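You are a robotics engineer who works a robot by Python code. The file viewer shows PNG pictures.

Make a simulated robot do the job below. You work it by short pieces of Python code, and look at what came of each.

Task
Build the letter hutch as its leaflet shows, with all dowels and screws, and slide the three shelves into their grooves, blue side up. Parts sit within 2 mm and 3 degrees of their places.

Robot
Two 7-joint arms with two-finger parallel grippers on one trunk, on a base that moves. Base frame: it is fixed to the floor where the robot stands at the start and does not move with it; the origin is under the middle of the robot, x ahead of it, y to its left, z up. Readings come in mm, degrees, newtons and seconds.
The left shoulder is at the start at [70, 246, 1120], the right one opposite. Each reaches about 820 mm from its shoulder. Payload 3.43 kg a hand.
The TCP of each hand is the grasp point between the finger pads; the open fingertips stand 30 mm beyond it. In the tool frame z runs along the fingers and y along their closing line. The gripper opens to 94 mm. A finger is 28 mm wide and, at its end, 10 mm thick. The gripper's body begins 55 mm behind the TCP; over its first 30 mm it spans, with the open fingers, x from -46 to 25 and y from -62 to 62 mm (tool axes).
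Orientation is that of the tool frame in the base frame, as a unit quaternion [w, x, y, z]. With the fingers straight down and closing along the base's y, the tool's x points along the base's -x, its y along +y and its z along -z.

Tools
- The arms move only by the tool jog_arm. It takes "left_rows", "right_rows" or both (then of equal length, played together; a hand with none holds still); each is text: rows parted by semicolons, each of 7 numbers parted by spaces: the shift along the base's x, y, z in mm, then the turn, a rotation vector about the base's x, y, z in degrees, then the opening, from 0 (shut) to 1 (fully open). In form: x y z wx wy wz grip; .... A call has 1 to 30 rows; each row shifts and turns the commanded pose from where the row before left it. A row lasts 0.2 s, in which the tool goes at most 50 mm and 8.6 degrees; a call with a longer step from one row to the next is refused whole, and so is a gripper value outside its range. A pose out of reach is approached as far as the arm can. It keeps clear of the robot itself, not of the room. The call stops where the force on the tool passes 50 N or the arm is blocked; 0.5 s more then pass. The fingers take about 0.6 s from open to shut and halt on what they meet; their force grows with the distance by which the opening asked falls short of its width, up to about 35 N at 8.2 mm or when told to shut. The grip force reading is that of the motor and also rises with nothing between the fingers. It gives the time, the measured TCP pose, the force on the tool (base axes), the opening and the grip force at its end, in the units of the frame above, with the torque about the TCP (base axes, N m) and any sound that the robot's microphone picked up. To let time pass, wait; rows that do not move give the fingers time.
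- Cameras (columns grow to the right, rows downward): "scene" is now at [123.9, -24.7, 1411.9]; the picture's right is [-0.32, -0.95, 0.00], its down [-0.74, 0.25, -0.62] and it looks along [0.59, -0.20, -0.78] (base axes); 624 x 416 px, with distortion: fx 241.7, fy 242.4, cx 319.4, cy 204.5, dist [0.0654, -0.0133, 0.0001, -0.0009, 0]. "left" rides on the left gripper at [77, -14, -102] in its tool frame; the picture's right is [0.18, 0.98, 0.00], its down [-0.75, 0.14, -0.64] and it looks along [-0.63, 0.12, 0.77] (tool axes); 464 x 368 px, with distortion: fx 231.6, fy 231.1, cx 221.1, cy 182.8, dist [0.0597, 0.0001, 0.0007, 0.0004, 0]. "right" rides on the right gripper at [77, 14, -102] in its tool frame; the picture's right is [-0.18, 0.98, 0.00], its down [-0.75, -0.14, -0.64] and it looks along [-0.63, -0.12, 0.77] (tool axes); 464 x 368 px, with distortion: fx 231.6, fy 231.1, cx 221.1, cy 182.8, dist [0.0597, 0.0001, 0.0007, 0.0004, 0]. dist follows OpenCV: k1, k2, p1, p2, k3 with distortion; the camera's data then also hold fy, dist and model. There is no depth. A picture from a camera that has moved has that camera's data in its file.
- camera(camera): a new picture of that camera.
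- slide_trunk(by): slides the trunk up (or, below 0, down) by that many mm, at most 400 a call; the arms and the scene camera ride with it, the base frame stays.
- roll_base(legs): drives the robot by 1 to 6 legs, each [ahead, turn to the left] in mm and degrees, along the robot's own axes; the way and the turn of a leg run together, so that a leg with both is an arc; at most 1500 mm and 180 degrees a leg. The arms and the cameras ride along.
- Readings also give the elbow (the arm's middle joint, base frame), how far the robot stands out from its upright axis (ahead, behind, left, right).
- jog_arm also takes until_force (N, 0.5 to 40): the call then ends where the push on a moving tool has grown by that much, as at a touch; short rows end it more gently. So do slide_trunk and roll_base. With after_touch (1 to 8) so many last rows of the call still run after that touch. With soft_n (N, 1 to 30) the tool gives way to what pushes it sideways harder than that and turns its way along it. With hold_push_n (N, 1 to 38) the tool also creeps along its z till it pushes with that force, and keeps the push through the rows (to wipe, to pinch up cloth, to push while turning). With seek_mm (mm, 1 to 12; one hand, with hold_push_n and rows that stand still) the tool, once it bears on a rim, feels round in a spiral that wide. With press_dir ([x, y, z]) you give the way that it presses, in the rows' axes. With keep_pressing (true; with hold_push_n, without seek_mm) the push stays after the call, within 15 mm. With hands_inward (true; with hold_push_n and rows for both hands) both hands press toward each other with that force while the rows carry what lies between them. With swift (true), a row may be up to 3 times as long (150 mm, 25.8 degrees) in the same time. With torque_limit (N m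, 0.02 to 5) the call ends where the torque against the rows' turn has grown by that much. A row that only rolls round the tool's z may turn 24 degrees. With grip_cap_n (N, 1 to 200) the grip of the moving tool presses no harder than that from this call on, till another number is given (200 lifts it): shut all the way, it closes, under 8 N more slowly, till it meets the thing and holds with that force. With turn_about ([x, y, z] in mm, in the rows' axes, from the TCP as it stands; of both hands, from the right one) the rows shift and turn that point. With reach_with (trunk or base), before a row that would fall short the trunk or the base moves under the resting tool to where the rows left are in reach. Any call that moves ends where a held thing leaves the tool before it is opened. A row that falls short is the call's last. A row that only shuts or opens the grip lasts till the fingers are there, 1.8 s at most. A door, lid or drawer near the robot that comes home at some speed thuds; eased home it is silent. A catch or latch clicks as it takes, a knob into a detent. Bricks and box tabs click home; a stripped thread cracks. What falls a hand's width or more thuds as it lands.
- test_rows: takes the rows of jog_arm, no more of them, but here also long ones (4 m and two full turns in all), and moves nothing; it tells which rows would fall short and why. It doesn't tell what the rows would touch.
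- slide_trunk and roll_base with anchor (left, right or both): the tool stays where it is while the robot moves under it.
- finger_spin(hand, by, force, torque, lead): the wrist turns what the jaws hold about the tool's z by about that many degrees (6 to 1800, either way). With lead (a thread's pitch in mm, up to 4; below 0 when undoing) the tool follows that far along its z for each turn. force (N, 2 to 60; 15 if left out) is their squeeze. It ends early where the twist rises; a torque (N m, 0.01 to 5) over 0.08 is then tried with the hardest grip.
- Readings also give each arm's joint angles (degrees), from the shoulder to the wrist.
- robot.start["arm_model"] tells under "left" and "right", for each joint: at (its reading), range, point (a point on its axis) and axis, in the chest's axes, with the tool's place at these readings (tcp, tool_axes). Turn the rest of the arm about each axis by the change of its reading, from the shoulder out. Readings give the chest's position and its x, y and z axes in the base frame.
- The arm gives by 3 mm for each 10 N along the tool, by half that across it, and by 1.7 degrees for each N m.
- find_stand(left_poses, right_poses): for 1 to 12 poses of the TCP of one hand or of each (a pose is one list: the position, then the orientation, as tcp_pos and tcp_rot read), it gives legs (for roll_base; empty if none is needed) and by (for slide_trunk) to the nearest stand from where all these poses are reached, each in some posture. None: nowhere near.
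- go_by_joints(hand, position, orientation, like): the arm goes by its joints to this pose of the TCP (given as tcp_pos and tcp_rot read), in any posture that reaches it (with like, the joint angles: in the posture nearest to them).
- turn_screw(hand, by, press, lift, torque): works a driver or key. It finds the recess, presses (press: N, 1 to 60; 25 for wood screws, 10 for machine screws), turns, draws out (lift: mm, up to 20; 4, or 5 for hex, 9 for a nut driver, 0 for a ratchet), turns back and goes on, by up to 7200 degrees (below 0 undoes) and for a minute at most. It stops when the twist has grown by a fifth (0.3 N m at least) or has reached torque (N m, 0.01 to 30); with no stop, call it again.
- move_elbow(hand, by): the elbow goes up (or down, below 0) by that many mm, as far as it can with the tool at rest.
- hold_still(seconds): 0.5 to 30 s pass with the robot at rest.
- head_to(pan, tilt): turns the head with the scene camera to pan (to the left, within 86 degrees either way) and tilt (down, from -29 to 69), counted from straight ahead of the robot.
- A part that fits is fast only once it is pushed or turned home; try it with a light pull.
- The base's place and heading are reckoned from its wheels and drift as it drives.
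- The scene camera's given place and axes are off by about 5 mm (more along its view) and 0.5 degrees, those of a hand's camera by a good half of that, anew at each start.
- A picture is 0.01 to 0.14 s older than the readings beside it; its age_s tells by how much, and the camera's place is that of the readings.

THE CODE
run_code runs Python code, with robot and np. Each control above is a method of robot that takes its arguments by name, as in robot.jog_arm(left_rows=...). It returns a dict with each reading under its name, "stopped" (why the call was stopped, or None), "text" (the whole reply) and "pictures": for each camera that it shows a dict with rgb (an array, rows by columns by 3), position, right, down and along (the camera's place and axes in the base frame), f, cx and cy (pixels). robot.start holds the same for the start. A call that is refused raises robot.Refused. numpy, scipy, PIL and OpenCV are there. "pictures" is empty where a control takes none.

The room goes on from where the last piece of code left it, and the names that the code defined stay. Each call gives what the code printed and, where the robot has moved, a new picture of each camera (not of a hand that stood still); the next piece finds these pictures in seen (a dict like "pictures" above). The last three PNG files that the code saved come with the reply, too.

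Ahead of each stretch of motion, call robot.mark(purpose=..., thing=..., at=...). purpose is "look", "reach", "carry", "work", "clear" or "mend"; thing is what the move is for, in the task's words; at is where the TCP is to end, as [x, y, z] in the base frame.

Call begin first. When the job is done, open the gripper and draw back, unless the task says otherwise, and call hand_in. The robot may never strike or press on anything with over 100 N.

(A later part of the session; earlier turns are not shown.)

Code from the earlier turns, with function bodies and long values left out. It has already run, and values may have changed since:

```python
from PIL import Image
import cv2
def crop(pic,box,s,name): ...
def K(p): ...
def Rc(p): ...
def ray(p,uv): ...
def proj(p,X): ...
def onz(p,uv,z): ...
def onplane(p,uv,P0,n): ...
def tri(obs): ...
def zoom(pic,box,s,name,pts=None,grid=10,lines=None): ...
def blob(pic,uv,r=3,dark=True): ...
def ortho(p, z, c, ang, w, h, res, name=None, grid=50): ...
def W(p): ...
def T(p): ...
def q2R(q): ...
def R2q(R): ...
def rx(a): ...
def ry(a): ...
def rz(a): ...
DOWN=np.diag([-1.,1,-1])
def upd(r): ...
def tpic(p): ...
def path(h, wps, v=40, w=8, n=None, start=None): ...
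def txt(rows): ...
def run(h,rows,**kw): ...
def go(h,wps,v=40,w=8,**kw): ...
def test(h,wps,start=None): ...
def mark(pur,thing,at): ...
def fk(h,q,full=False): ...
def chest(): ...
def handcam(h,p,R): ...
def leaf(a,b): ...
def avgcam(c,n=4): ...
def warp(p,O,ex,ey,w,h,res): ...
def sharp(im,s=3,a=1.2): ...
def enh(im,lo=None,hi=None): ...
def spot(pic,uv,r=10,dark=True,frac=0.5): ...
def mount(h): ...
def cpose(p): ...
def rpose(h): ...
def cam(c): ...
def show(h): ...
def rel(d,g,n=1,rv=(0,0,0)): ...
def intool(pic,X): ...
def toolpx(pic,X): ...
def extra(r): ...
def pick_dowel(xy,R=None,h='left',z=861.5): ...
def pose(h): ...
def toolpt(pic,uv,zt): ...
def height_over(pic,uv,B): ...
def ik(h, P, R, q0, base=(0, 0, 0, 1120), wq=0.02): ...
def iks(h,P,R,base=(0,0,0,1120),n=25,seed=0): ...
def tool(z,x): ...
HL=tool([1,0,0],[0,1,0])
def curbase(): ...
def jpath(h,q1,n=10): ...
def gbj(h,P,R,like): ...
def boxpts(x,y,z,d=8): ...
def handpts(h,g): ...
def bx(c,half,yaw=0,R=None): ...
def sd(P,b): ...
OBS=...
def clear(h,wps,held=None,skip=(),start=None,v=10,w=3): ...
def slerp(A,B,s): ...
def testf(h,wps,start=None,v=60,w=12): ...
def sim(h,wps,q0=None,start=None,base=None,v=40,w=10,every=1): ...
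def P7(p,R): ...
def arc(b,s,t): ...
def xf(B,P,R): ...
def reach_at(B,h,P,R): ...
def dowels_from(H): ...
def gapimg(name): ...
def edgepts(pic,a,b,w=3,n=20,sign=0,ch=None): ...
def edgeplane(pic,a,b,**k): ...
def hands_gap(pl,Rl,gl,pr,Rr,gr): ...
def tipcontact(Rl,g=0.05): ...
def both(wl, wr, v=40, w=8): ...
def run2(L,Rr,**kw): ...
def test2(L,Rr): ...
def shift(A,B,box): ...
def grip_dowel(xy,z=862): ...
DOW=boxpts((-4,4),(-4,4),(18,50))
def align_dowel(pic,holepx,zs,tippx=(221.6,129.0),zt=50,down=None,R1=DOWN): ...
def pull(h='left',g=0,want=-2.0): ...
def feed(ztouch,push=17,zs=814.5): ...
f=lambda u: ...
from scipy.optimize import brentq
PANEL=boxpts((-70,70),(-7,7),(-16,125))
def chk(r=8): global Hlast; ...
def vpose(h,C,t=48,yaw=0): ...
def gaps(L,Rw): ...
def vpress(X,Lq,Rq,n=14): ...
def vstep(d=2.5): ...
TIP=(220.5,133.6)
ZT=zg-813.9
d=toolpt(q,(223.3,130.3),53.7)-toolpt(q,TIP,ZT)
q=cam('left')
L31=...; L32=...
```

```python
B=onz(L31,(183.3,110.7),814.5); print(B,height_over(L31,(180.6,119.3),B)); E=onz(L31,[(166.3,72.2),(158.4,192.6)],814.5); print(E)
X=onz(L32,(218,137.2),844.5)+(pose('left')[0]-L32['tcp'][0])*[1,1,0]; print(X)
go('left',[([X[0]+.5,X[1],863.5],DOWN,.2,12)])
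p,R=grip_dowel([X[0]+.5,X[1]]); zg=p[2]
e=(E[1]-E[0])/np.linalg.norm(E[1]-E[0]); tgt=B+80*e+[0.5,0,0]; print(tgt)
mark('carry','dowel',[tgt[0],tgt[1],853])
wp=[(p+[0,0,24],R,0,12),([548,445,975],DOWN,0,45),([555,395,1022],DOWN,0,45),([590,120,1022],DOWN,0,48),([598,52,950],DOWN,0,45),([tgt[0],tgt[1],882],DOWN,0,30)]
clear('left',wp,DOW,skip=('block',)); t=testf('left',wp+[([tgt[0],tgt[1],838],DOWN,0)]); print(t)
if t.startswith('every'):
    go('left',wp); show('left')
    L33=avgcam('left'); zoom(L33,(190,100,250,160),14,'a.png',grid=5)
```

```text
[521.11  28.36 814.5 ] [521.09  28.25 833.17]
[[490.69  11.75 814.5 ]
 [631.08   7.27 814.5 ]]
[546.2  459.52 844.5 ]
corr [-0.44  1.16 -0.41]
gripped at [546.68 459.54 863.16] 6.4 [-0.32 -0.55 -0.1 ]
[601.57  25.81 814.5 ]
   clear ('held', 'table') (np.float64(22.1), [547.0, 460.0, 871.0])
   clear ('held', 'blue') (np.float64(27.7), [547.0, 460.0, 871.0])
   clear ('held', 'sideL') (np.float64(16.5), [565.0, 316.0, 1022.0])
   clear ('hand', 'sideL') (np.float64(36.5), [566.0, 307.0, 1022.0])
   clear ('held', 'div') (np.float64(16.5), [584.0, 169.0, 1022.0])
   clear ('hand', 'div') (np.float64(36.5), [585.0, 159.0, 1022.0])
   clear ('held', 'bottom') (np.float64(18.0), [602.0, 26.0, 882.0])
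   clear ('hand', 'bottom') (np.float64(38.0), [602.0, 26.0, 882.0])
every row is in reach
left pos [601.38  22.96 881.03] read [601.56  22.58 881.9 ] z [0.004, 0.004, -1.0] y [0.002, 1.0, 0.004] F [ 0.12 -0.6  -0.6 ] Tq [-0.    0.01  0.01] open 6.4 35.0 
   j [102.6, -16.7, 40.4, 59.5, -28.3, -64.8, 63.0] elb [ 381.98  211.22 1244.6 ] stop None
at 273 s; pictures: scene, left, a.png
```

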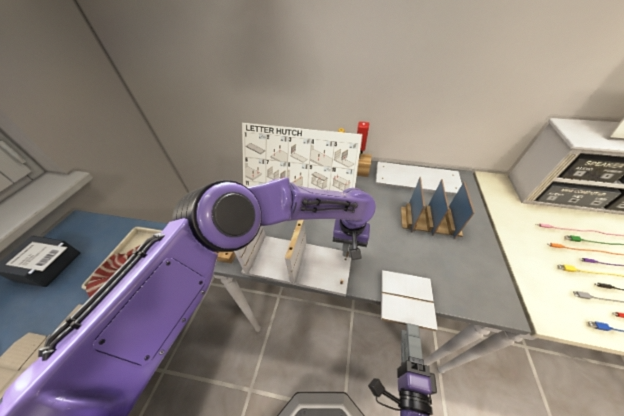

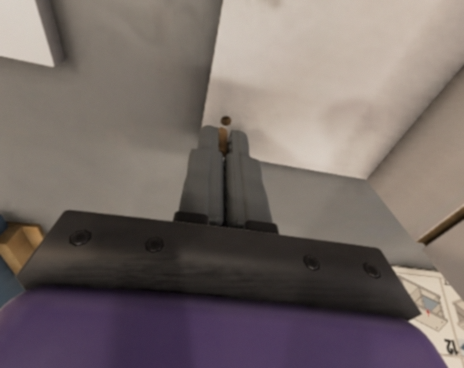

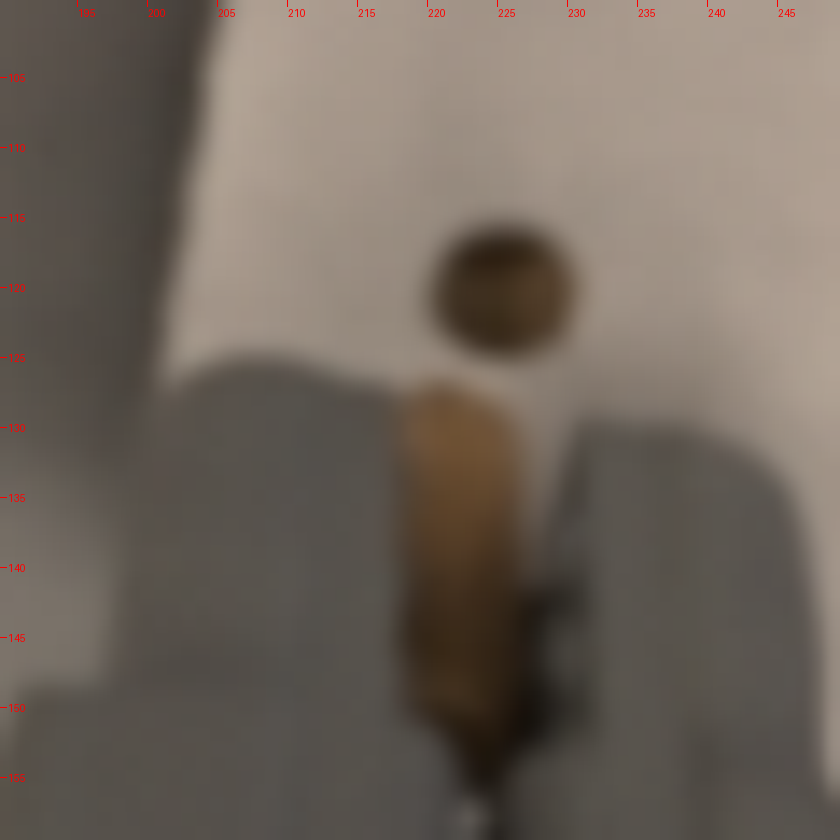

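```python
q=avgcam('left',3); zoom(q,(170,80,280,170),8,'a.png',pts=[(225.4,120.3),(221.3,130.8)]); show('left'); show('right'); print(zg); print(OBS.keys())
```

```text
left pos [601.38  22.96 881.03] read [601.56  22.58 881.9 ] z [0.004, 0.004, -1.0] y [0.002, 1.0, 0.004] F [ 0.12 -0.6  -0.6 ] Tq [-0.    0.01  0.01] open 6.4 35.0 
   j [102.6, -16.7, 40.4, 59.5, -28.3, -64.8, 63.0] elb [ 381.98  211.22 1244.6 ] stop None
right pos [ 407.66 -159.63  808.53] read [ 406.96 -159.98  807.6 ] z [1.0, 0.001, 0.002] y [-0.002, -0.004, 1.0] F [-0.4   0.49 -0.1 ] Tq [0.   0.02 0.01] open 46.7 0.0 
   j [-6.5, 51.7, 103.6, 110.7, -120.4, 109.2, -3.7] elb [ 211.97 -430.53 1008.5 ] stop None
863.1629225666755
dict_keys(['table', 'leaf', 'block', 'bottom', 'rack', 'p3', 'cream', 'blue', 'sideL', 'rackbase', 'div'])
at 273 s; pictures: a.png
```

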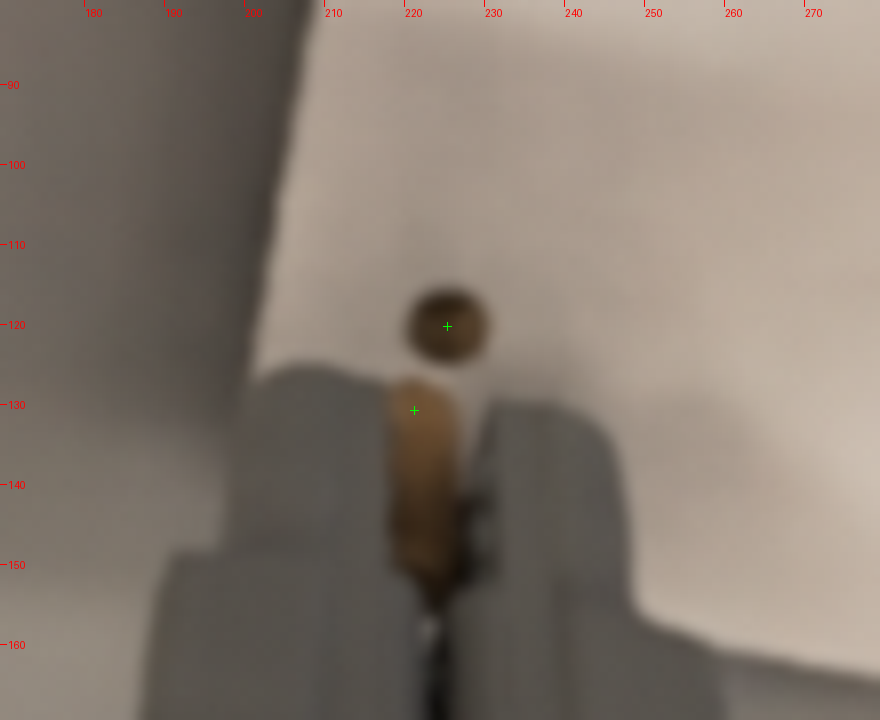

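```python
mark('work','dowel into the right rear hole of the bottom',[601,26,852])
TIP=(221.3,130.8); ZT=zg-813.9
align_dowel(L33,spot(L33,(225.4,120.3),7),814.5,tippx=TIP,zt=ZT)
q=avgcam('left',3); zoom(q,(190,100,260,160),12,'a.png',pts=[TIP]); show('left')
```

```text
hole [600.94  26.87 813.63] offset [ -0.32   3.18 -17.27]
left pos [601.11  27.26 867.02] read [601.52  27.17 867.8 ] z [-0.003, 0.003, -1.0] y [-0.008, 1.0, 0.003] F [-0.29  0.75 -0.7 ] Tq [-0.03 -0.01  0.  ] open 6.4 34.7 
   j [100.6, -16.8, 39.4, 58.3, -28.4, -64.0, 62.4] elb [ 386.08  213.65 1235.8 ] stop None
at 274 s; pictures: scene, left, a.png
```

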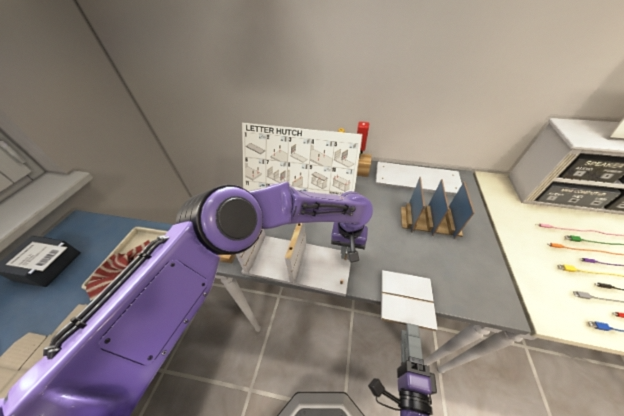

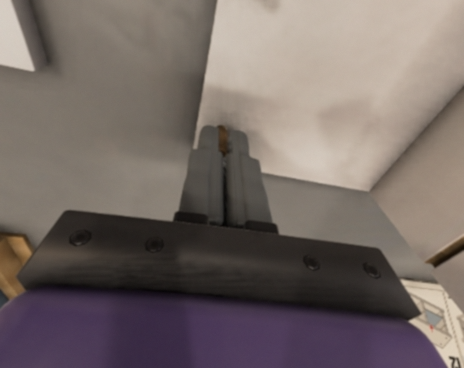

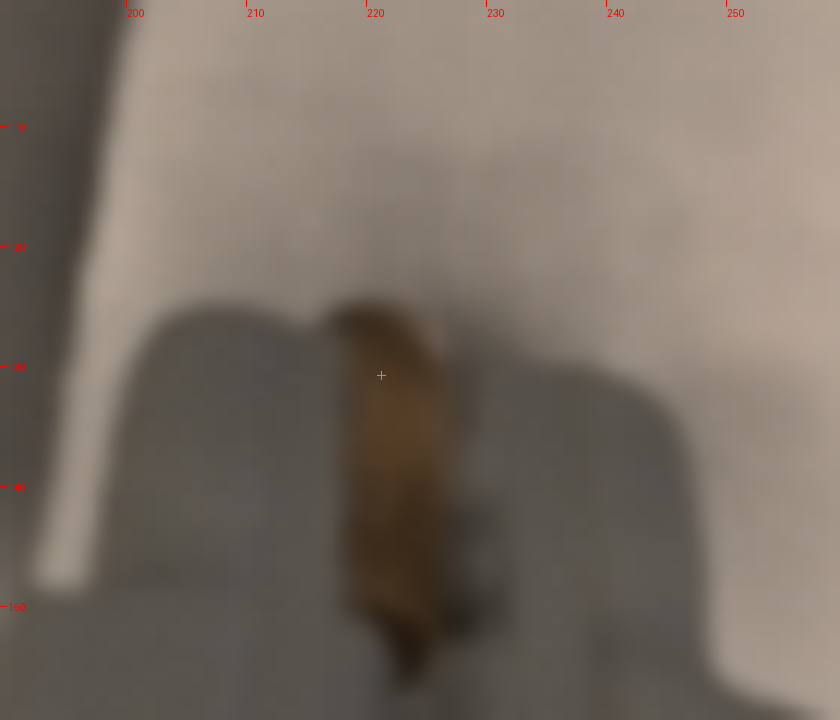

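```python
pz=pose('left')[0][2]
d=toolpt(q,(220.0,129.2),pz-814.5)-toolpt(q,TIP,ZT); print(d)
run('left',rel([-d[0]*.8,d[1]*.85,-2],0,1))
feed(814.5+ZT,push=24)
```

```text
[-0.58 -0.85  3.25]
STOP stopped in row 6 (left hand): the force on the tool changed by as much as was asked; the commanded pose now lies on the row's line, as far along as the tool got
stop at [602.67  27.31 857.34] depth 6.42082841992692
[] 2.1000000000000227
left pos [601.83  27.19 845.19] read [602.42  26.77 845.8 ] z [-0.002, 0.001, -1.0] y [-0.007, 1.0, 0.001] F [-0.29  1.6  14.3 ] Tq [0.01 0.04 0.07] open 6.3 35.5 
   j [96.8, -18.2, 37.7, 54.5, -28.8, -62.9, 60.9] elb [ 385.79  206.58 1216.1 ] stop None
depth 18.573923129056993
at 279 s; pictures: scene, left
```

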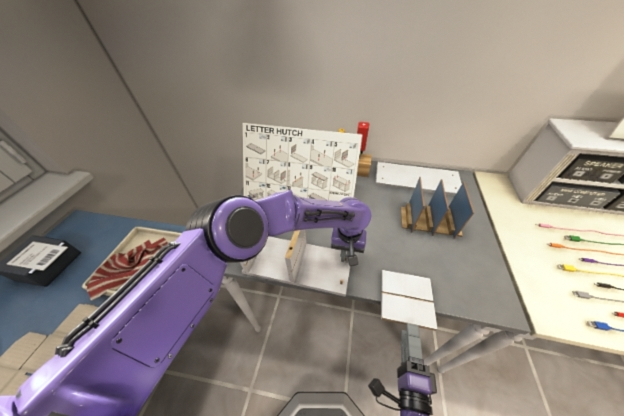

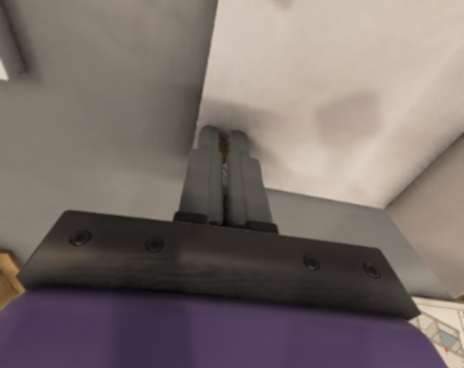

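```python
ok=pull(); print(ok)
if ok:
    mark('clear','dowel',[602,27,900])
    run('left',rel([0,0,0],.22,2)+rel([0,0,36],.22,2))
    L34=avgcam('left',3); zoom(L34,(150,40,300,170),6,'a.png'); show('left')
```

```text
pull 8.0 -0.56 [601.37  26.63 845.57]
pull 1.5 -2.9 [601.86  27.34 845.89]
True
left pos [602.23  27.59 883.76] read [602.04  27.48 884.8 ] z [-0.001, 0.002, -1.0] y [-0.002, 1.0, 0.002] F [-0.47 -0.18  0.5 ] Tq [ 0.01 -0.05 -0.01] open 20.3 0.0 
   j [103.3, -16.2, 40.1, 60.1, -27.2, -64.7, 62.4] elb [ 383.63  217.53 1248.4 ] stop None
at 282 s; pictures: scene, left, a.png
```

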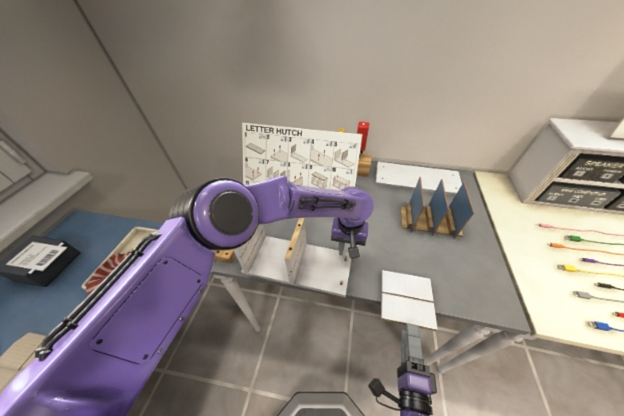

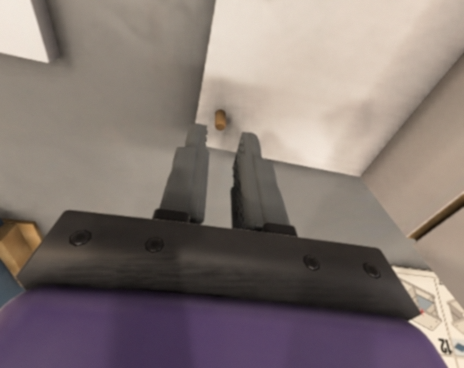

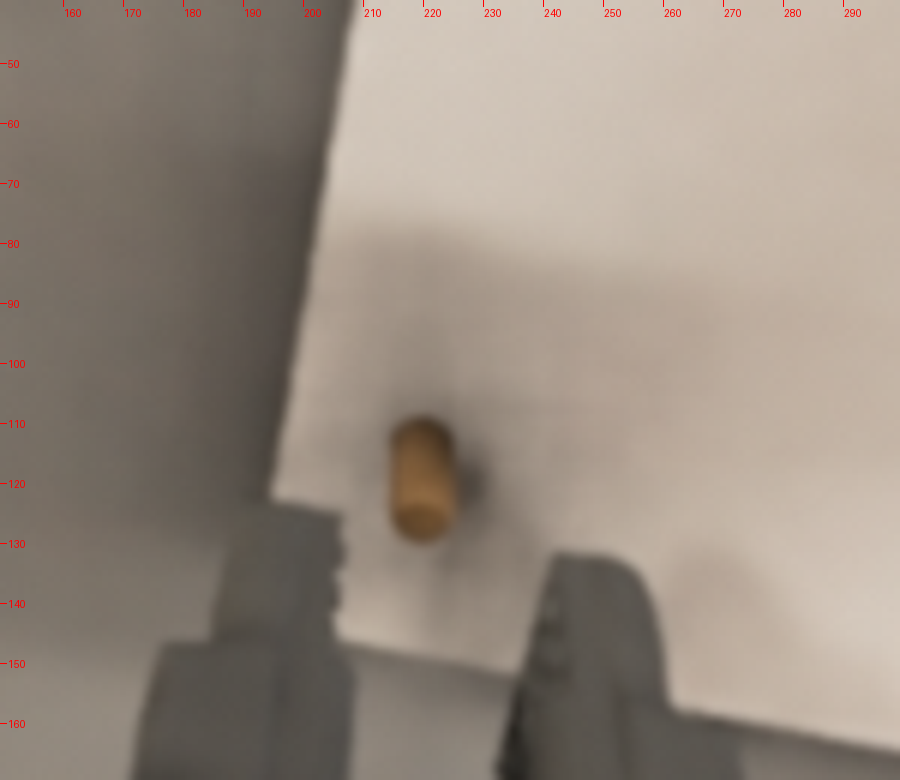

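```python
B=onz(L34,(219.5,113.3),814.5); print(B,height_over(L34,(220,126.2),B), height_over(L34,(220,126.2),B)[2]-814.5)
R29=avgcam('right',4); zoom(R29,(120,20,360,260),4,'b.png')
px=[spot(R29,a,6) for a in [(208,79),(230.3,182.3)]]; print(px)
u=brentq(lambda u:np.linalg.norm(np.diff(onplane(R29,px,[u,0,0],[1,0,0]),axis=0))-80,420,500); Hh=onplane(R29,px,[u,0,0],[1,0,0]); print(u,Hh)
s=cam('scene'); ortho(s,814,(560,50),0,800,360,0.8,'c.png')
```

```text
[597.73  25.77 814.5 ] [597.66  26.17 836.03] 21.53046976316398
[array([208.87,  78.  ]), array([230.62, 181.58])]
449.44331227693766 [[ 449.44 -121.36  807.46]
 [ 449.44 -201.36  807.04]]
at 282 s; pictures: b.png, c.png
```

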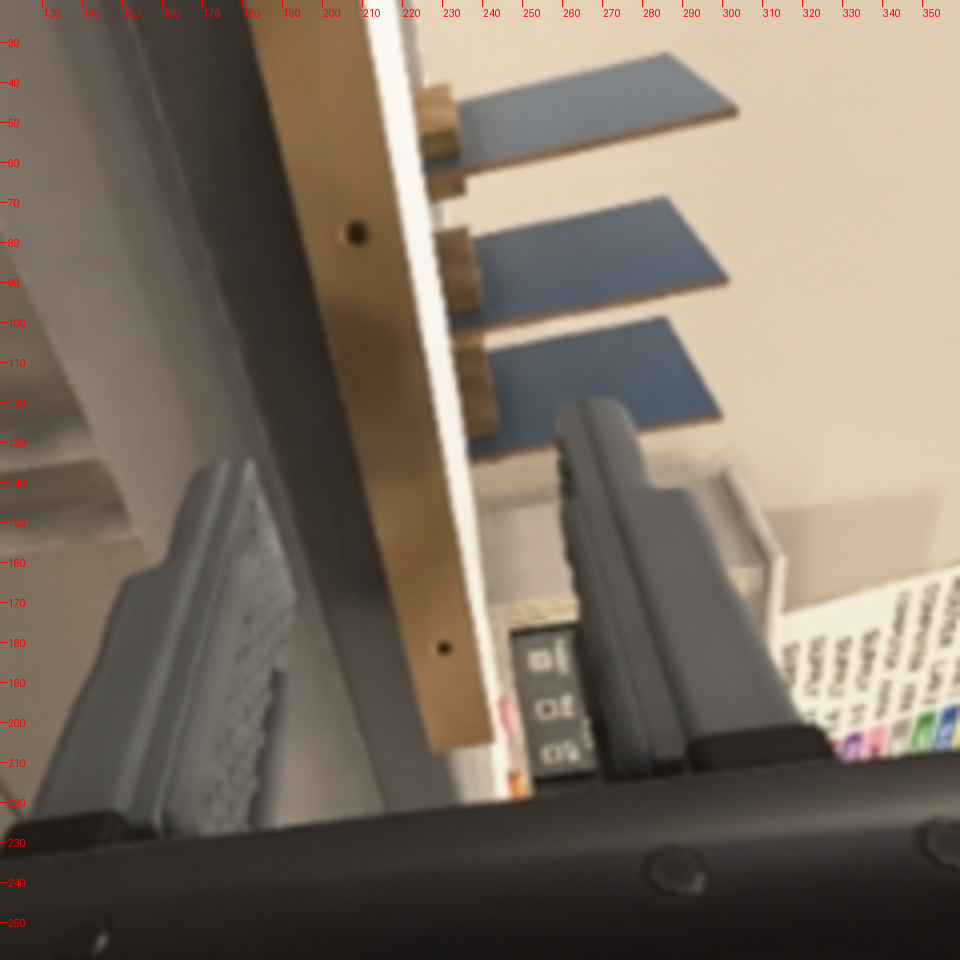

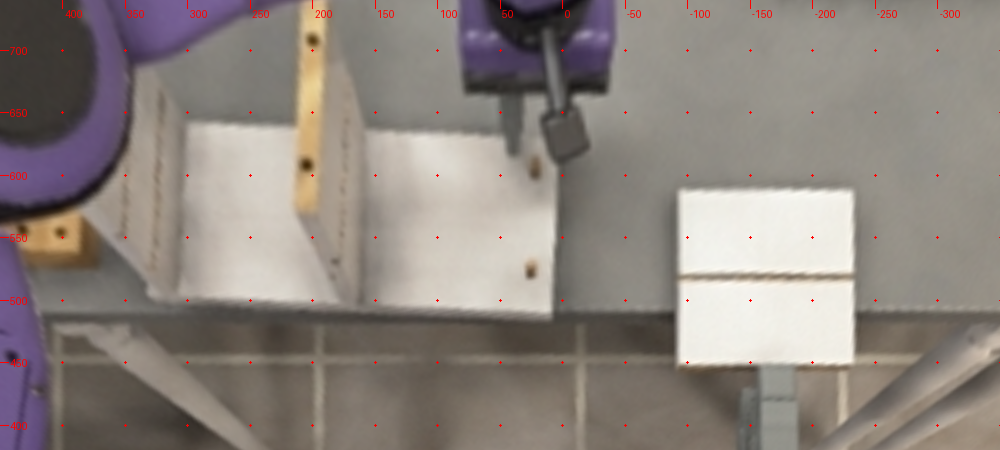

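```python
q=avgcam('left',6); print(q['tcp'][0],L34['tcp'][0],L33['tcp'][0])
print(proj(q,np.array([[521,28.4,814.5],[601,26.5,814.5],[601,26.5,832.5]])))
qq=dict(q); qq['rgb']=enh(q['rgb'],40,200); zoom(qq,(200,95,245,140),20,'a.png',grid=5)
ortho(L33,814.5,(600,80),0,220,160,0.25,'b.png',grid=10); ortho(q,814.5,(600,80),0,220,160,0.25,'c.png',grid=10)
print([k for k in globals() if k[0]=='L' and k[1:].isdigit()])
```

```text
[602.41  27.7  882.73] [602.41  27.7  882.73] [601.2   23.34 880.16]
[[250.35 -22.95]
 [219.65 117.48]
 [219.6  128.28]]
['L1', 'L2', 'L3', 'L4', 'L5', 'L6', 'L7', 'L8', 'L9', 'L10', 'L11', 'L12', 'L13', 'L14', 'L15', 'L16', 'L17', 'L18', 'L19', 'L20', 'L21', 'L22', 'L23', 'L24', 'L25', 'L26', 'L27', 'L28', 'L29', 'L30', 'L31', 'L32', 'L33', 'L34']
at 282 s; pictures: a.png, b.png, c.png
```

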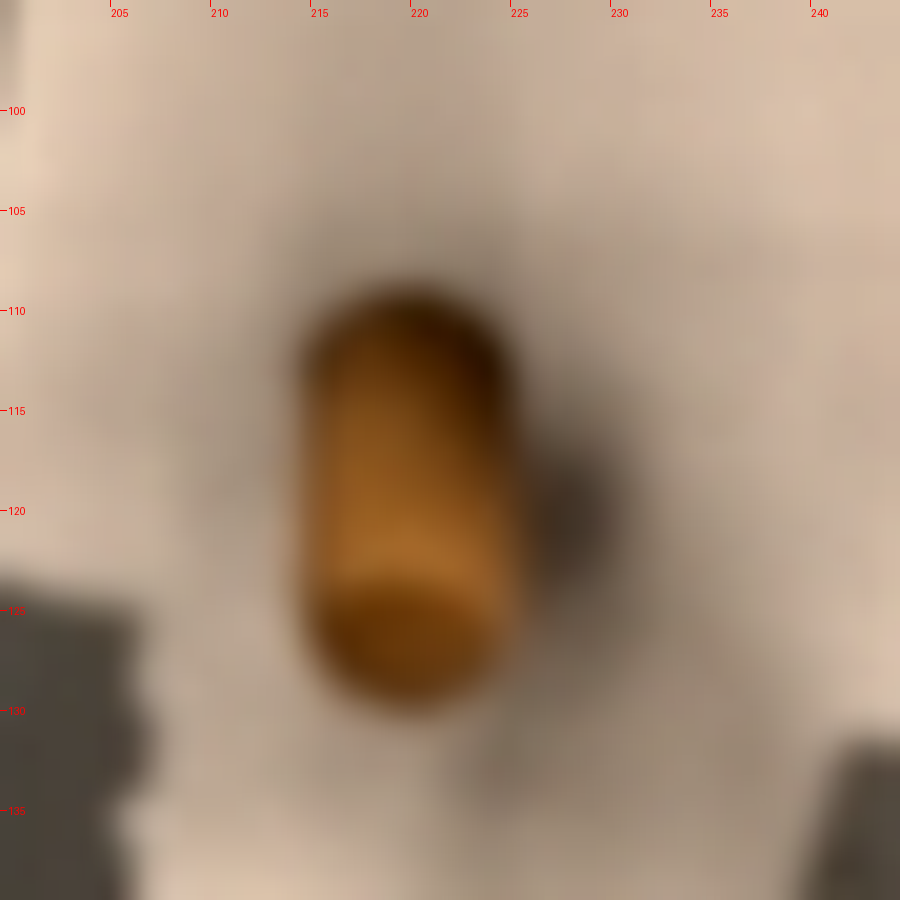

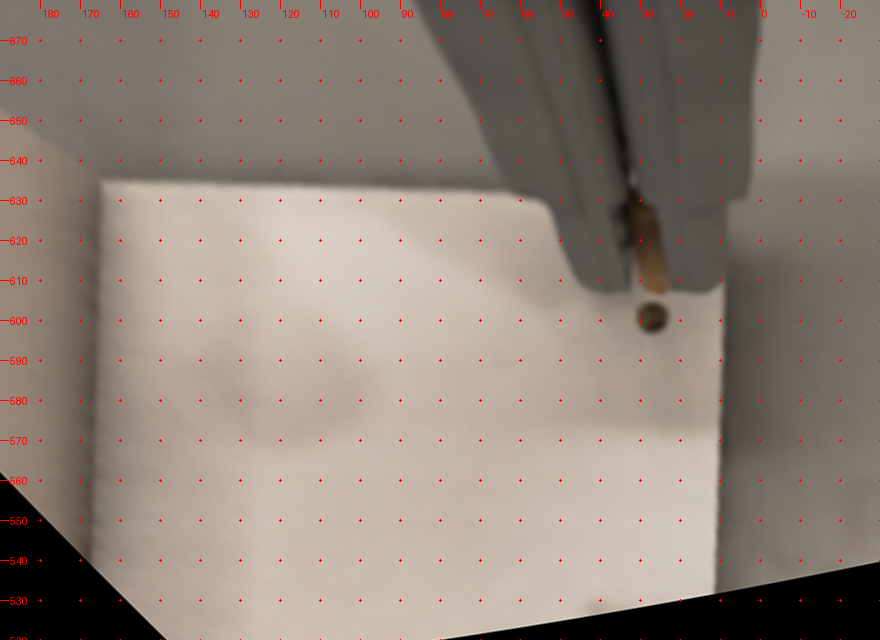

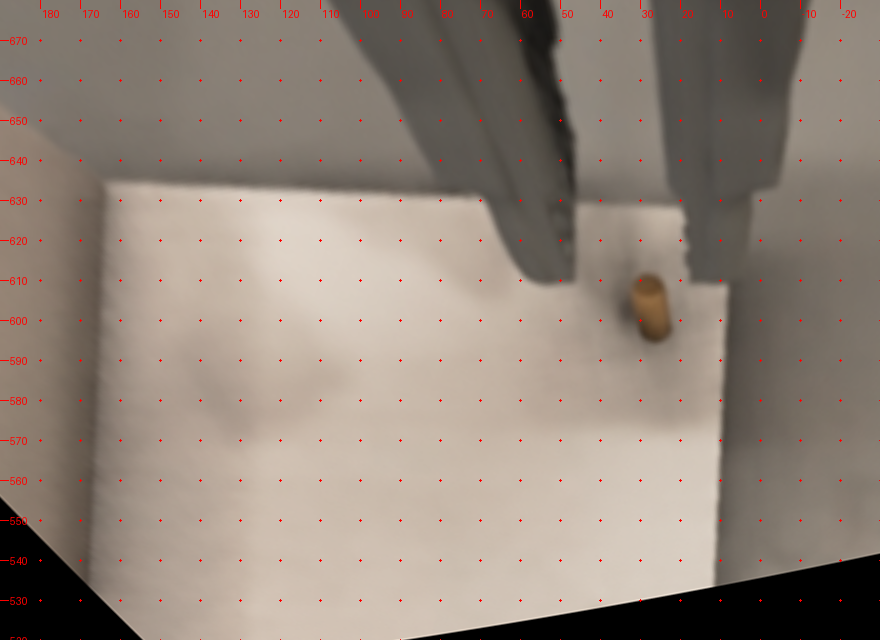

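```python
for k in ['L26','L27','L28','L29','L30','L31','L32']:
    print(k,globals()[k]['tcp'][0])
ims=[]
for k in ['L29','L30','L31','L32','L34']:
    ims.append(cv2.resize(globals()[k]['rgb'][70:150,195:250],None,fx=5,fy=5,interpolation=cv2.INTER_CUBIC))
Image.fromarray(np.hstack(ims)).save('a.png')
```

```text
L26 [623.3  178.69 881.68]
L27 [578.93 228.48 959.7 ]
L28 [ 597.34  188.64 1002.35]
L29 [545.53 429.63 884.16]
L30 [525.12  33.95 877.89]
L31 [504.51  61.06 923.68]
L32 [543.79 461.62 887.82]
at 282 s; pictures: a.png
```

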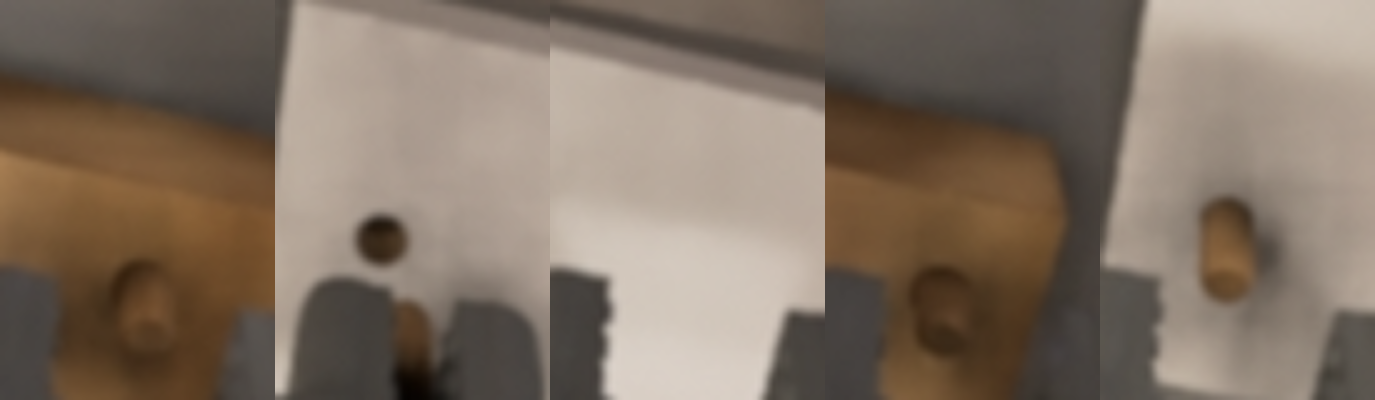

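```python
mark('work','dowel: press it home',[598.5,32,862])
p,_=pose('left')
run('left',rel(np.array([598.6,32.0,871])-p,0,2)+rel([0,0,0],0,1))
print(pose('left')[0])
r=run('left',rel([0,0,-9],0,4),until_force=3); print('touch',pose('left')[0],T(r['left_force']))
r=run('left',rel([0,0,0],0,9),hold_push_n=32); print(extra(r)); show('left')
```

```text
[598.23  31.98 871.5 ]
STOP stopped in row 4 (left hand): the force on the tool changed by as much as was asked; the commanded pose now lies on the row's line, as far along as the tool got
touch [598.32  32.14 865.98] [ 0.29  0.65 -0.2 ]
[]
left pos [598.93  31.95 865.17] read [599.53  32.62 865.4 ] z [0.009, -0.006, -1.0] y [-0.005, 1.0, -0.006] F [-1.85  1.75 31.9 ] Tq [-0.14  0.11 -0.05] open 0.0 25.2 
   j [100.5, -15.7, 39.6, 59.7, -30.1, -62.3, 62.2] elb [ 386.54  218.86 1234.9 ] stop None
at 286 s; pictures: scene, left
```

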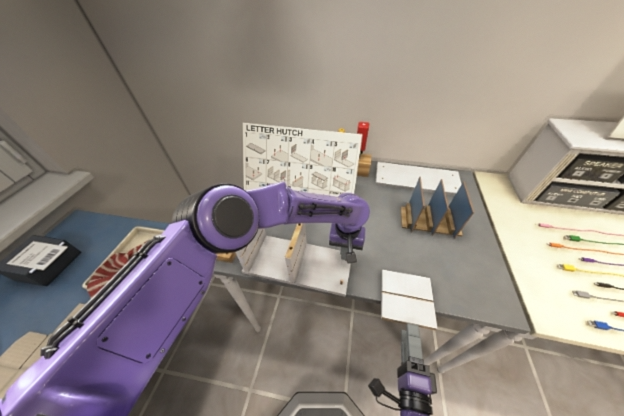

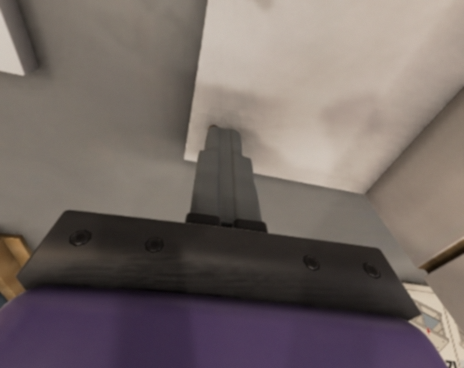

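```python
for i in range(4):
    r=run('left',rel([0,0,-2.5],0,1)+rel([0,0,0],0,4)); F=T(r['left_mean force']); print(F,pose('left')[0])
    if F[2]>40 or r['stopped']: break
```

```text
[-1.33  3.49 34.67] [598.93  31.85 865.16]
[-1.91  3.89 40.83] [599.1   32.44 864.68]
at 288 s; pictures: scene
```

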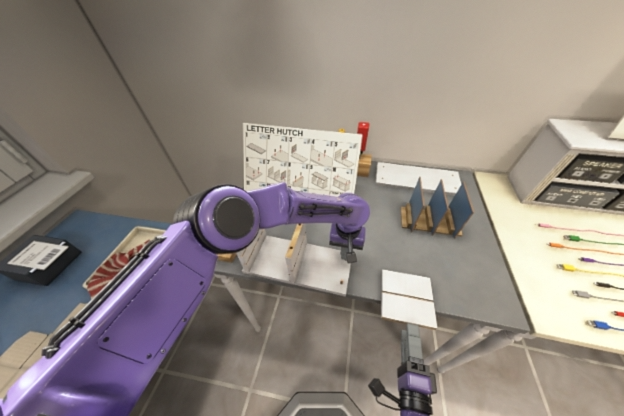

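```python
print({k:(v[0].round(0).tolist(),v[1].tolist()) for k,v in OBS.items()})
print(PANEL.min(0),PANEL.max(0))
PL,RL=vpose('left',[590,27,955.5]); print(PL,RL.round(2))
wl=[([598,34,900],DOWN,0),([590,70,1000],slerp(DOWN,RL,.3),0),([575,190,1075],RL,0)]
print(testf('left',wl)); clear('left',wl)
P0=np.array([461.5,-161.4,806.2])
D0=rz(-1.8)@DOWN
wr=[(P0+[0,0,30],HL,0),([510,-190,895],slerp(HL,D0,.08),0),([560,-130,955],slerp(HL,D0,.45),0),([560,-50,980],slerp(HL,D0,.85),0),([559.5,7,970],D0,0)]
print(testf('right',[(P0,HL,.4)]+wr)); clear('right',wr,held=PANEL,skip=('p3',),start=(P0,HL))
print(hands_gap([575,190,1075],RL,0,[559.5,27,940],D0,.2),hands_gap([575,190,1075],RL,0,[559.5,27,1010],D0,.5))
```

```text
{'table': ([820.0, 0.0, 784.0], [322.0, 475.0, 15.0]), 'leaf': ([860.0, 228.0, 930.0], [4.0, 210.0, 150.0]), 'block': ([597.0, 424.0, 822.0], [62.0, 46.0, 23.0]), 'bottom': ([567.0, 174.0, 807.0], [70.0, 162.0, 7.0]), 'rack': ([820.0, -262.0, 880.0], [72.0, 75.0, 80.0]), 'p3': ([517.0, -158.0, 807.0], [69.0, 70.0, 7.0]), 'cream': ([820.0, -900.0, 784.0], [330.0, 420.0, 15.0]), 'blue': ([200.0, 900.0, 784.0], [430.0, 420.0, 15.0]), 'sideL': ([569.0, 318.0, 885.0], [69.5, 7.0, 70.5]), 'rackbase': ([815.0, -255.0, 812.0], [52.0, 103.0, 14.0]), 'div': ([566.0, 176.0, 885.0], [69.5, 7.0, 70.5])}
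[-70.  -7. -16.] [ 70.   7. 125.]
[590.    41.64 982.1 ] [[-1.    0.    0.  ]
 [ 0.    0.67 -0.74]
 [ 0.   -0.74 -0.67]]
every row is in reach
   clear ('hand', 'bottom') (np.float64(29.4), [599.0, 33.0, 874.0])
right hand would fall short: row 13, 14 (row 13: the arm would meet the other arm; short by 26.0 mm and 7.0 degrees; the last pose is in reach with the trunk moved by -200.0 mm; with reach_with the robot looks for a place from which the rows are in reach)
   clear ('hand', 'table') (np.float64(9.7), [462.0, -161.0, 816.0])
   clear ('held', 'table') (np.float64(10.2), [462.0, -161.0, 816.0])
   clear ('held', 'bottom') (np.float64(31.0), [560.0, 7.0, 970.0])
72.08244478847642 72.05697117317787
at 288 s; pictures: scene
```

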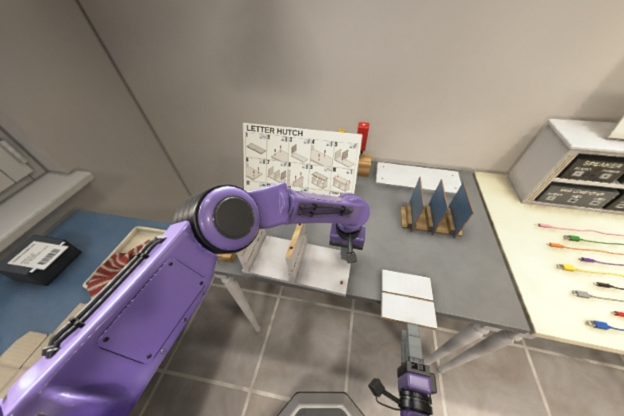

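```python
mark('reach','right side panel',P0)
L=rel([0,0,18],0,1)+path('left',wl,v=45,w=9)
pr,_=pose('right'); d=P0-pr; print(d,len(L))
Rr=rel(d*.4,.45,1)+rel(d*.35,.4,1)+rel(d*.25,.4,1)
Rr+=rel([0,0,0],.4,len(L)-len(Rr))
print(test2(L,Rr)); run2(L,Rr); show('left'); show('right')
R30=avgcam('right',3); zoom(R30,(120,20,360,260),4,'b.png')
```

```text
[56.36 -2.1  -3.66] 9
every row is in reach
left pos [ 572.7   188.83 1074.25] read [ 572.95  188.66 1074.1 ] z [-0.009, -0.736, -0.677] y [0.003, 0.677, -0.736] F [0.1  0.57 0.4 ] Tq [-0.02  0.    0.02] open 0.0 25.2 
   j [110.9, 43.1, 61.3, 91.4, -8.1, -67.7, 30.0] elb [ 278.46  478.37 1280.7 ] stop None
right pos [ 465.27 -161.66  804.17] read [ 465.41 -162.4   804.6 ] z [1.0, 0.001, 0.001] y [-0.001, -0.005, 1.0] F [0.22 0.83 0.  ] Tq [-0.01  0.01 -0.02] open 37.9 0.1 
   j [1.3, 52.2, 103.6, 108.1, -111.0, 103.1, 0.5] elb [ 241.55 -429.46 1008.3 ] stop None
at 291 s; pictures: scene, right, left, b.png
```

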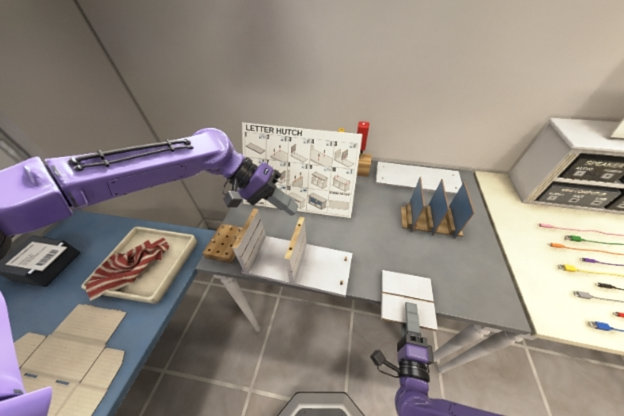

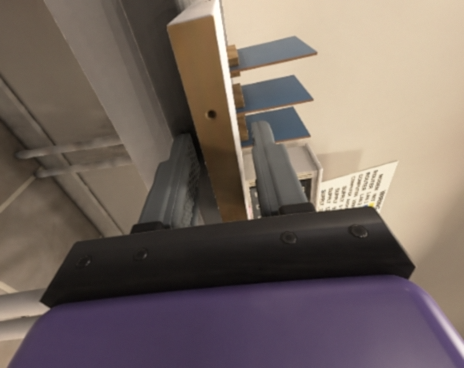

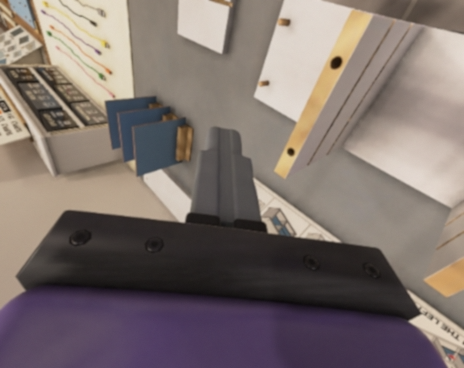

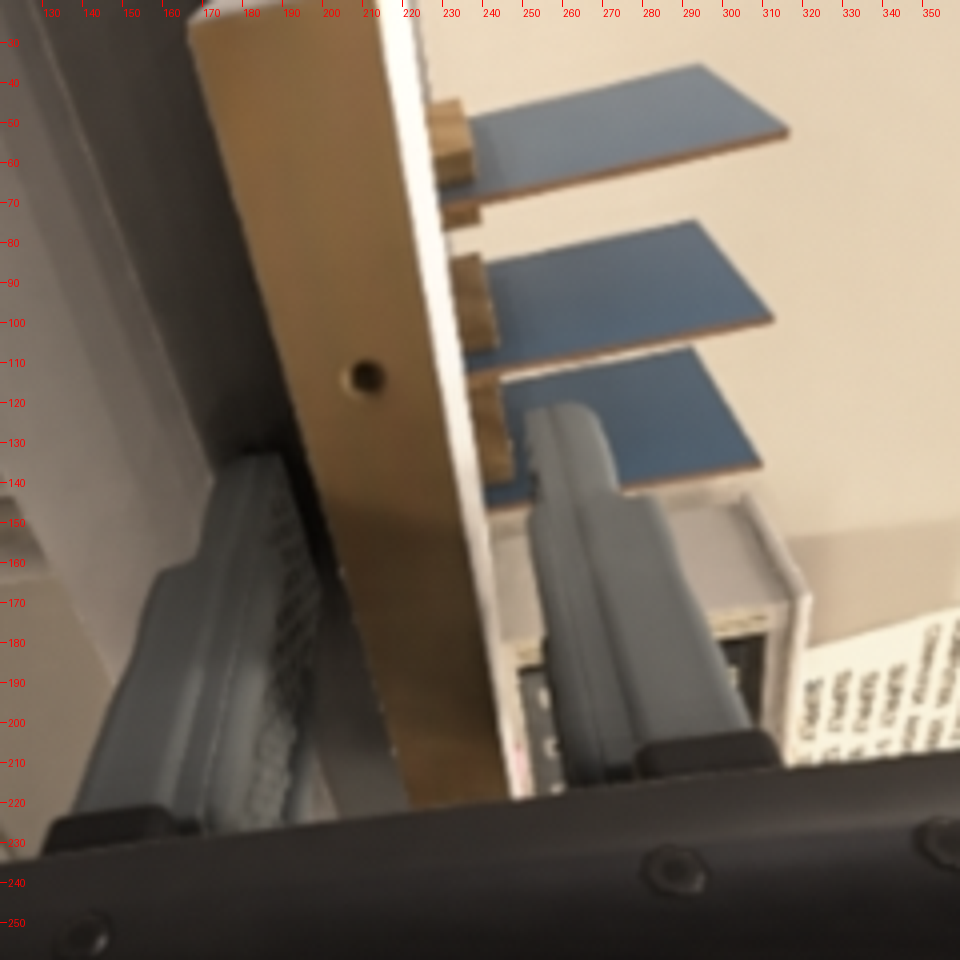

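```python
hp=spot(R30,(211,114),9); 
X,e=tri([(R29,px[0]),(R30,hp)]); print(X,e)
ht=intool(R30,onplane(R30,hp,[449.4,0,0],[1,0,0])); print(ht, R30['tcp'][0])
dz=ht[1]-1.1
run('right',rel([-1.5,0,dz],.3,1)+rel([0,0,0],.25,1)+rel([0,0,0],0,3)); show('right')
R31=avgcam('right',3); zoom(R31,(120,0,360,240),4,'b.png')
```

```text
[ 457.65 -123.57  806.71] [array([ 0.13, -0.01]), array([-0.19,  0.01])]
[ 40.83   3.89 -15.69] [ 465.12 -160.93  803.74]
right pos [ 463.24 -162.43  808.  ] read [ 462.85 -163.27  808.4 ] z [1.0, 0.003, 0.004] y [-0.004, -0.004, 1.0] F [-0.86  0.85 -1.6 ] Tq [-0.02 -0.02 -0.01] open 19.0 34.7 
   j [1.1, 52.6, 103.6, 108.9, -111.3, 103.4, 0.0] elb [ 242.68 -430.74 1010.7 ] stop None
at 293 s; pictures: scene, right, b.png
```

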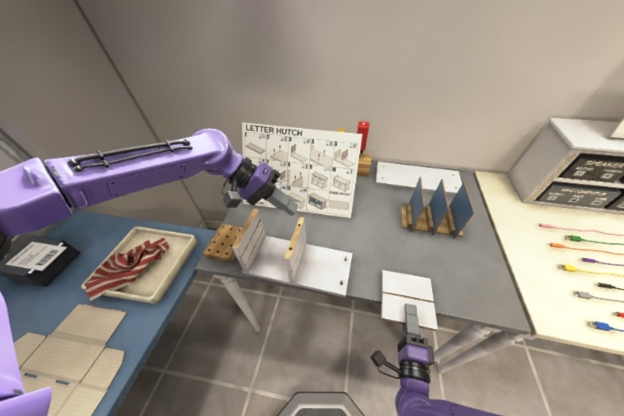

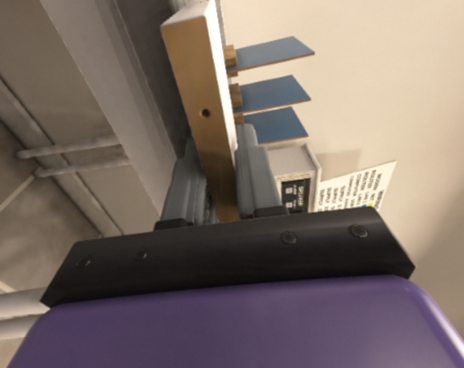

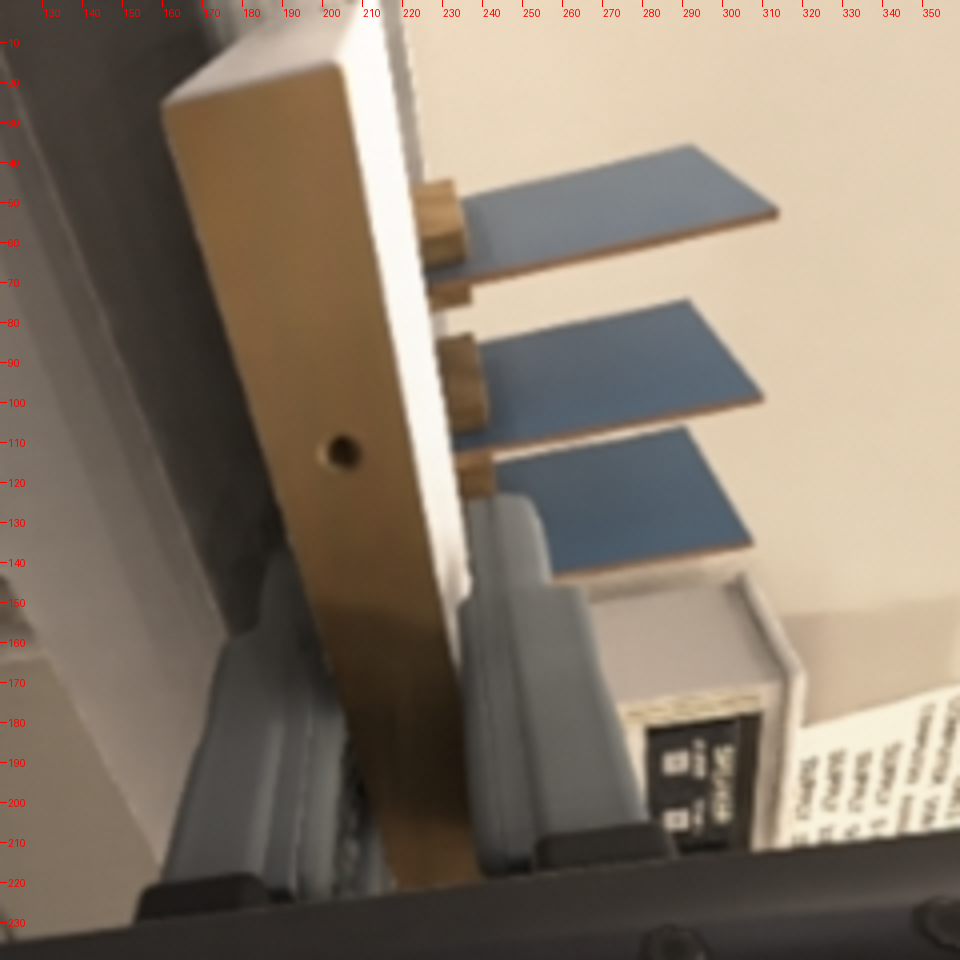

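```python
hp=spot(R31,(205,112.5),9)
for zt in (-16,-14,-12,-10,-8):
    a=toolpt(R31,hp,zt); c1=toolpt(R31,(160,25.5),zt); c2=toolpt(R31,(204.5,15),zt); print(zt,a,c1,c2,np.linalg.norm(c1-c2).round(2),((c1+c2)/2-a)[0].round(2))
mark('carry','right side panel',[559.5,27,950])
p,_=pose('right')
wr=[(p+[0,0,30],HL,0,20),([510,-185,895],slerp(HL,D0,.08),0),([560,-130,955],slerp(HL,D0,.45),0),([560,-50,980],slerp(HL,D0,.85),0),([559.5,7,970],D0,0,30)]
t=testf('right',wr); print(t)
if 'every row' in t:
    go('right',wr,v=40,w=7); show('right'); R32=avgcam('right',3); zoom(R32,(100,0,360,240),4,'b.png')
```

```text
-16 [ 41.89   1.78 -16.  ] [ 70.78  -5.61 -16.  ] [ 70.84   8.23 -16.  ] 13.84 28.92
-14 [ 41.07   1.49 -14.  ] [ 70.63  -6.07 -14.  ] [ 70.7    8.09 -14.  ] 14.17 29.59
-12 [ 40.25   1.19 -12.  ] [ 70.49  -6.54 -12.  ] [ 70.55   7.95 -12.  ] 14.49 30.27
-10 [ 39.44   0.9  -10.  ] [ 70.35  -7.01 -10.  ] [ 70.41   7.8  -10.  ] 14.81 30.94
-8 [38.62  0.61 -8.  ] [70.2  -7.47 -8.  ] [70.27  7.66 -8.  ] 15.13 31.61
every row is in reach
right pos [559.3    6.98 968.52] read [559.43   7.05 968.8 ] z [0.004, -0.003, -1.0] y [0.034, 0.999, -0.003] F [ 0.83 -0.22 -1.8 ] Tq [-0.01 -0.01  0.04] open 19.0 34.8 
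   j [74.3, 34.4, 100.0, 103.2, 39.1, 115.3, -138.2] elb [ 456.42 -312.81 1143.6 ] stop None
at 297 s; pictures: scene, right, b.png
```

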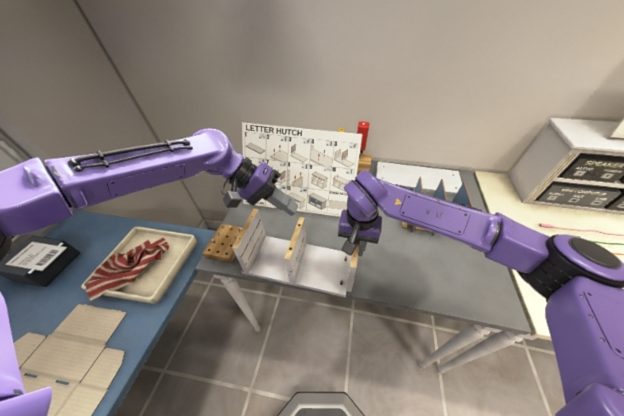

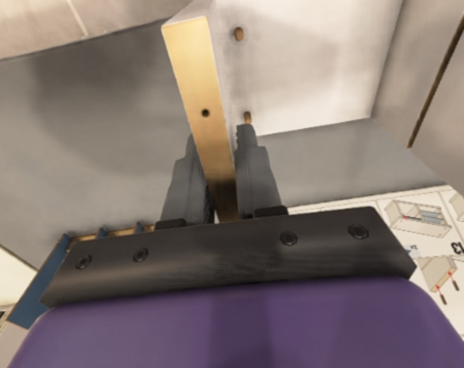

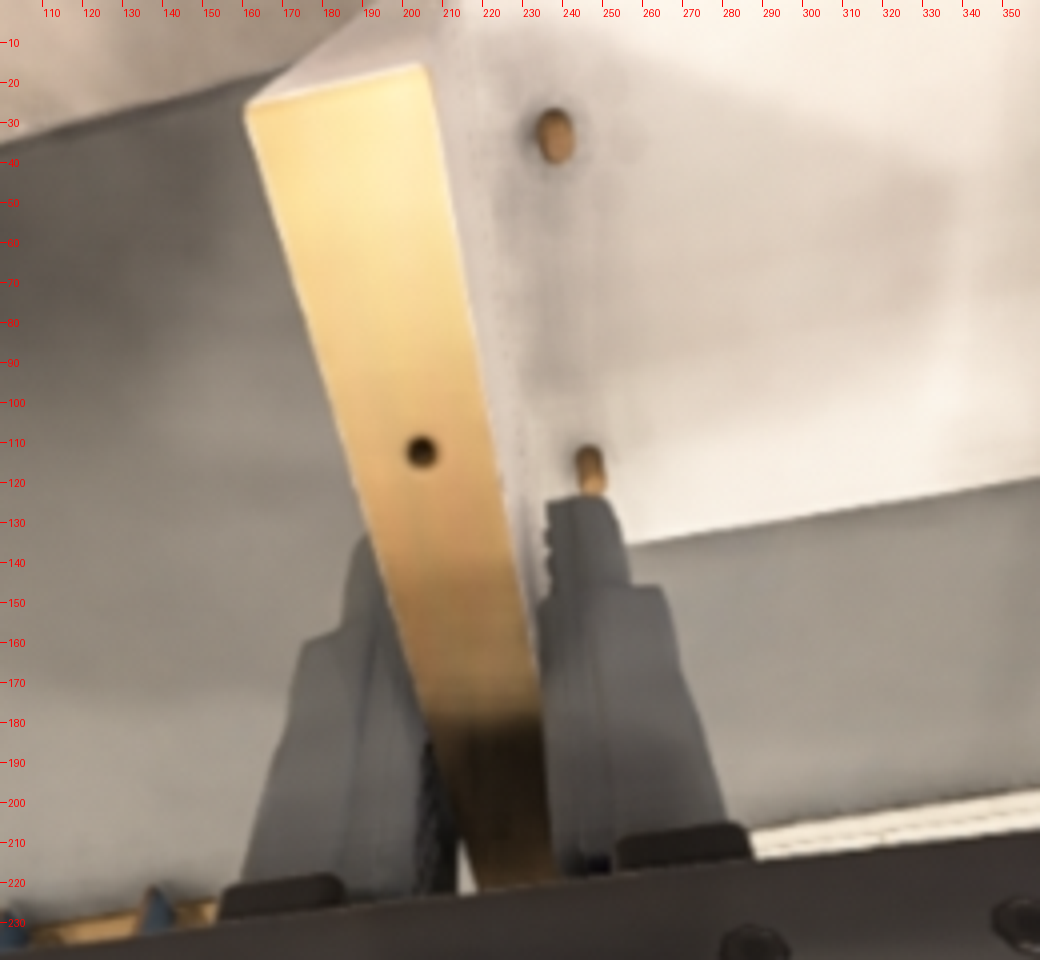

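```python
R32=avgcam('right',6); L35=avgcam('left',6)
zoom(L35,(190,0,330,130),7,'a.png'); 
qq=dict(R32); qq['rgb']=enh(R32['rgb'],60,255); zoom(qq,(150,0,290,140),7,'b.png')
```

```text
at 297 s; pictures: a.png, b.png
```

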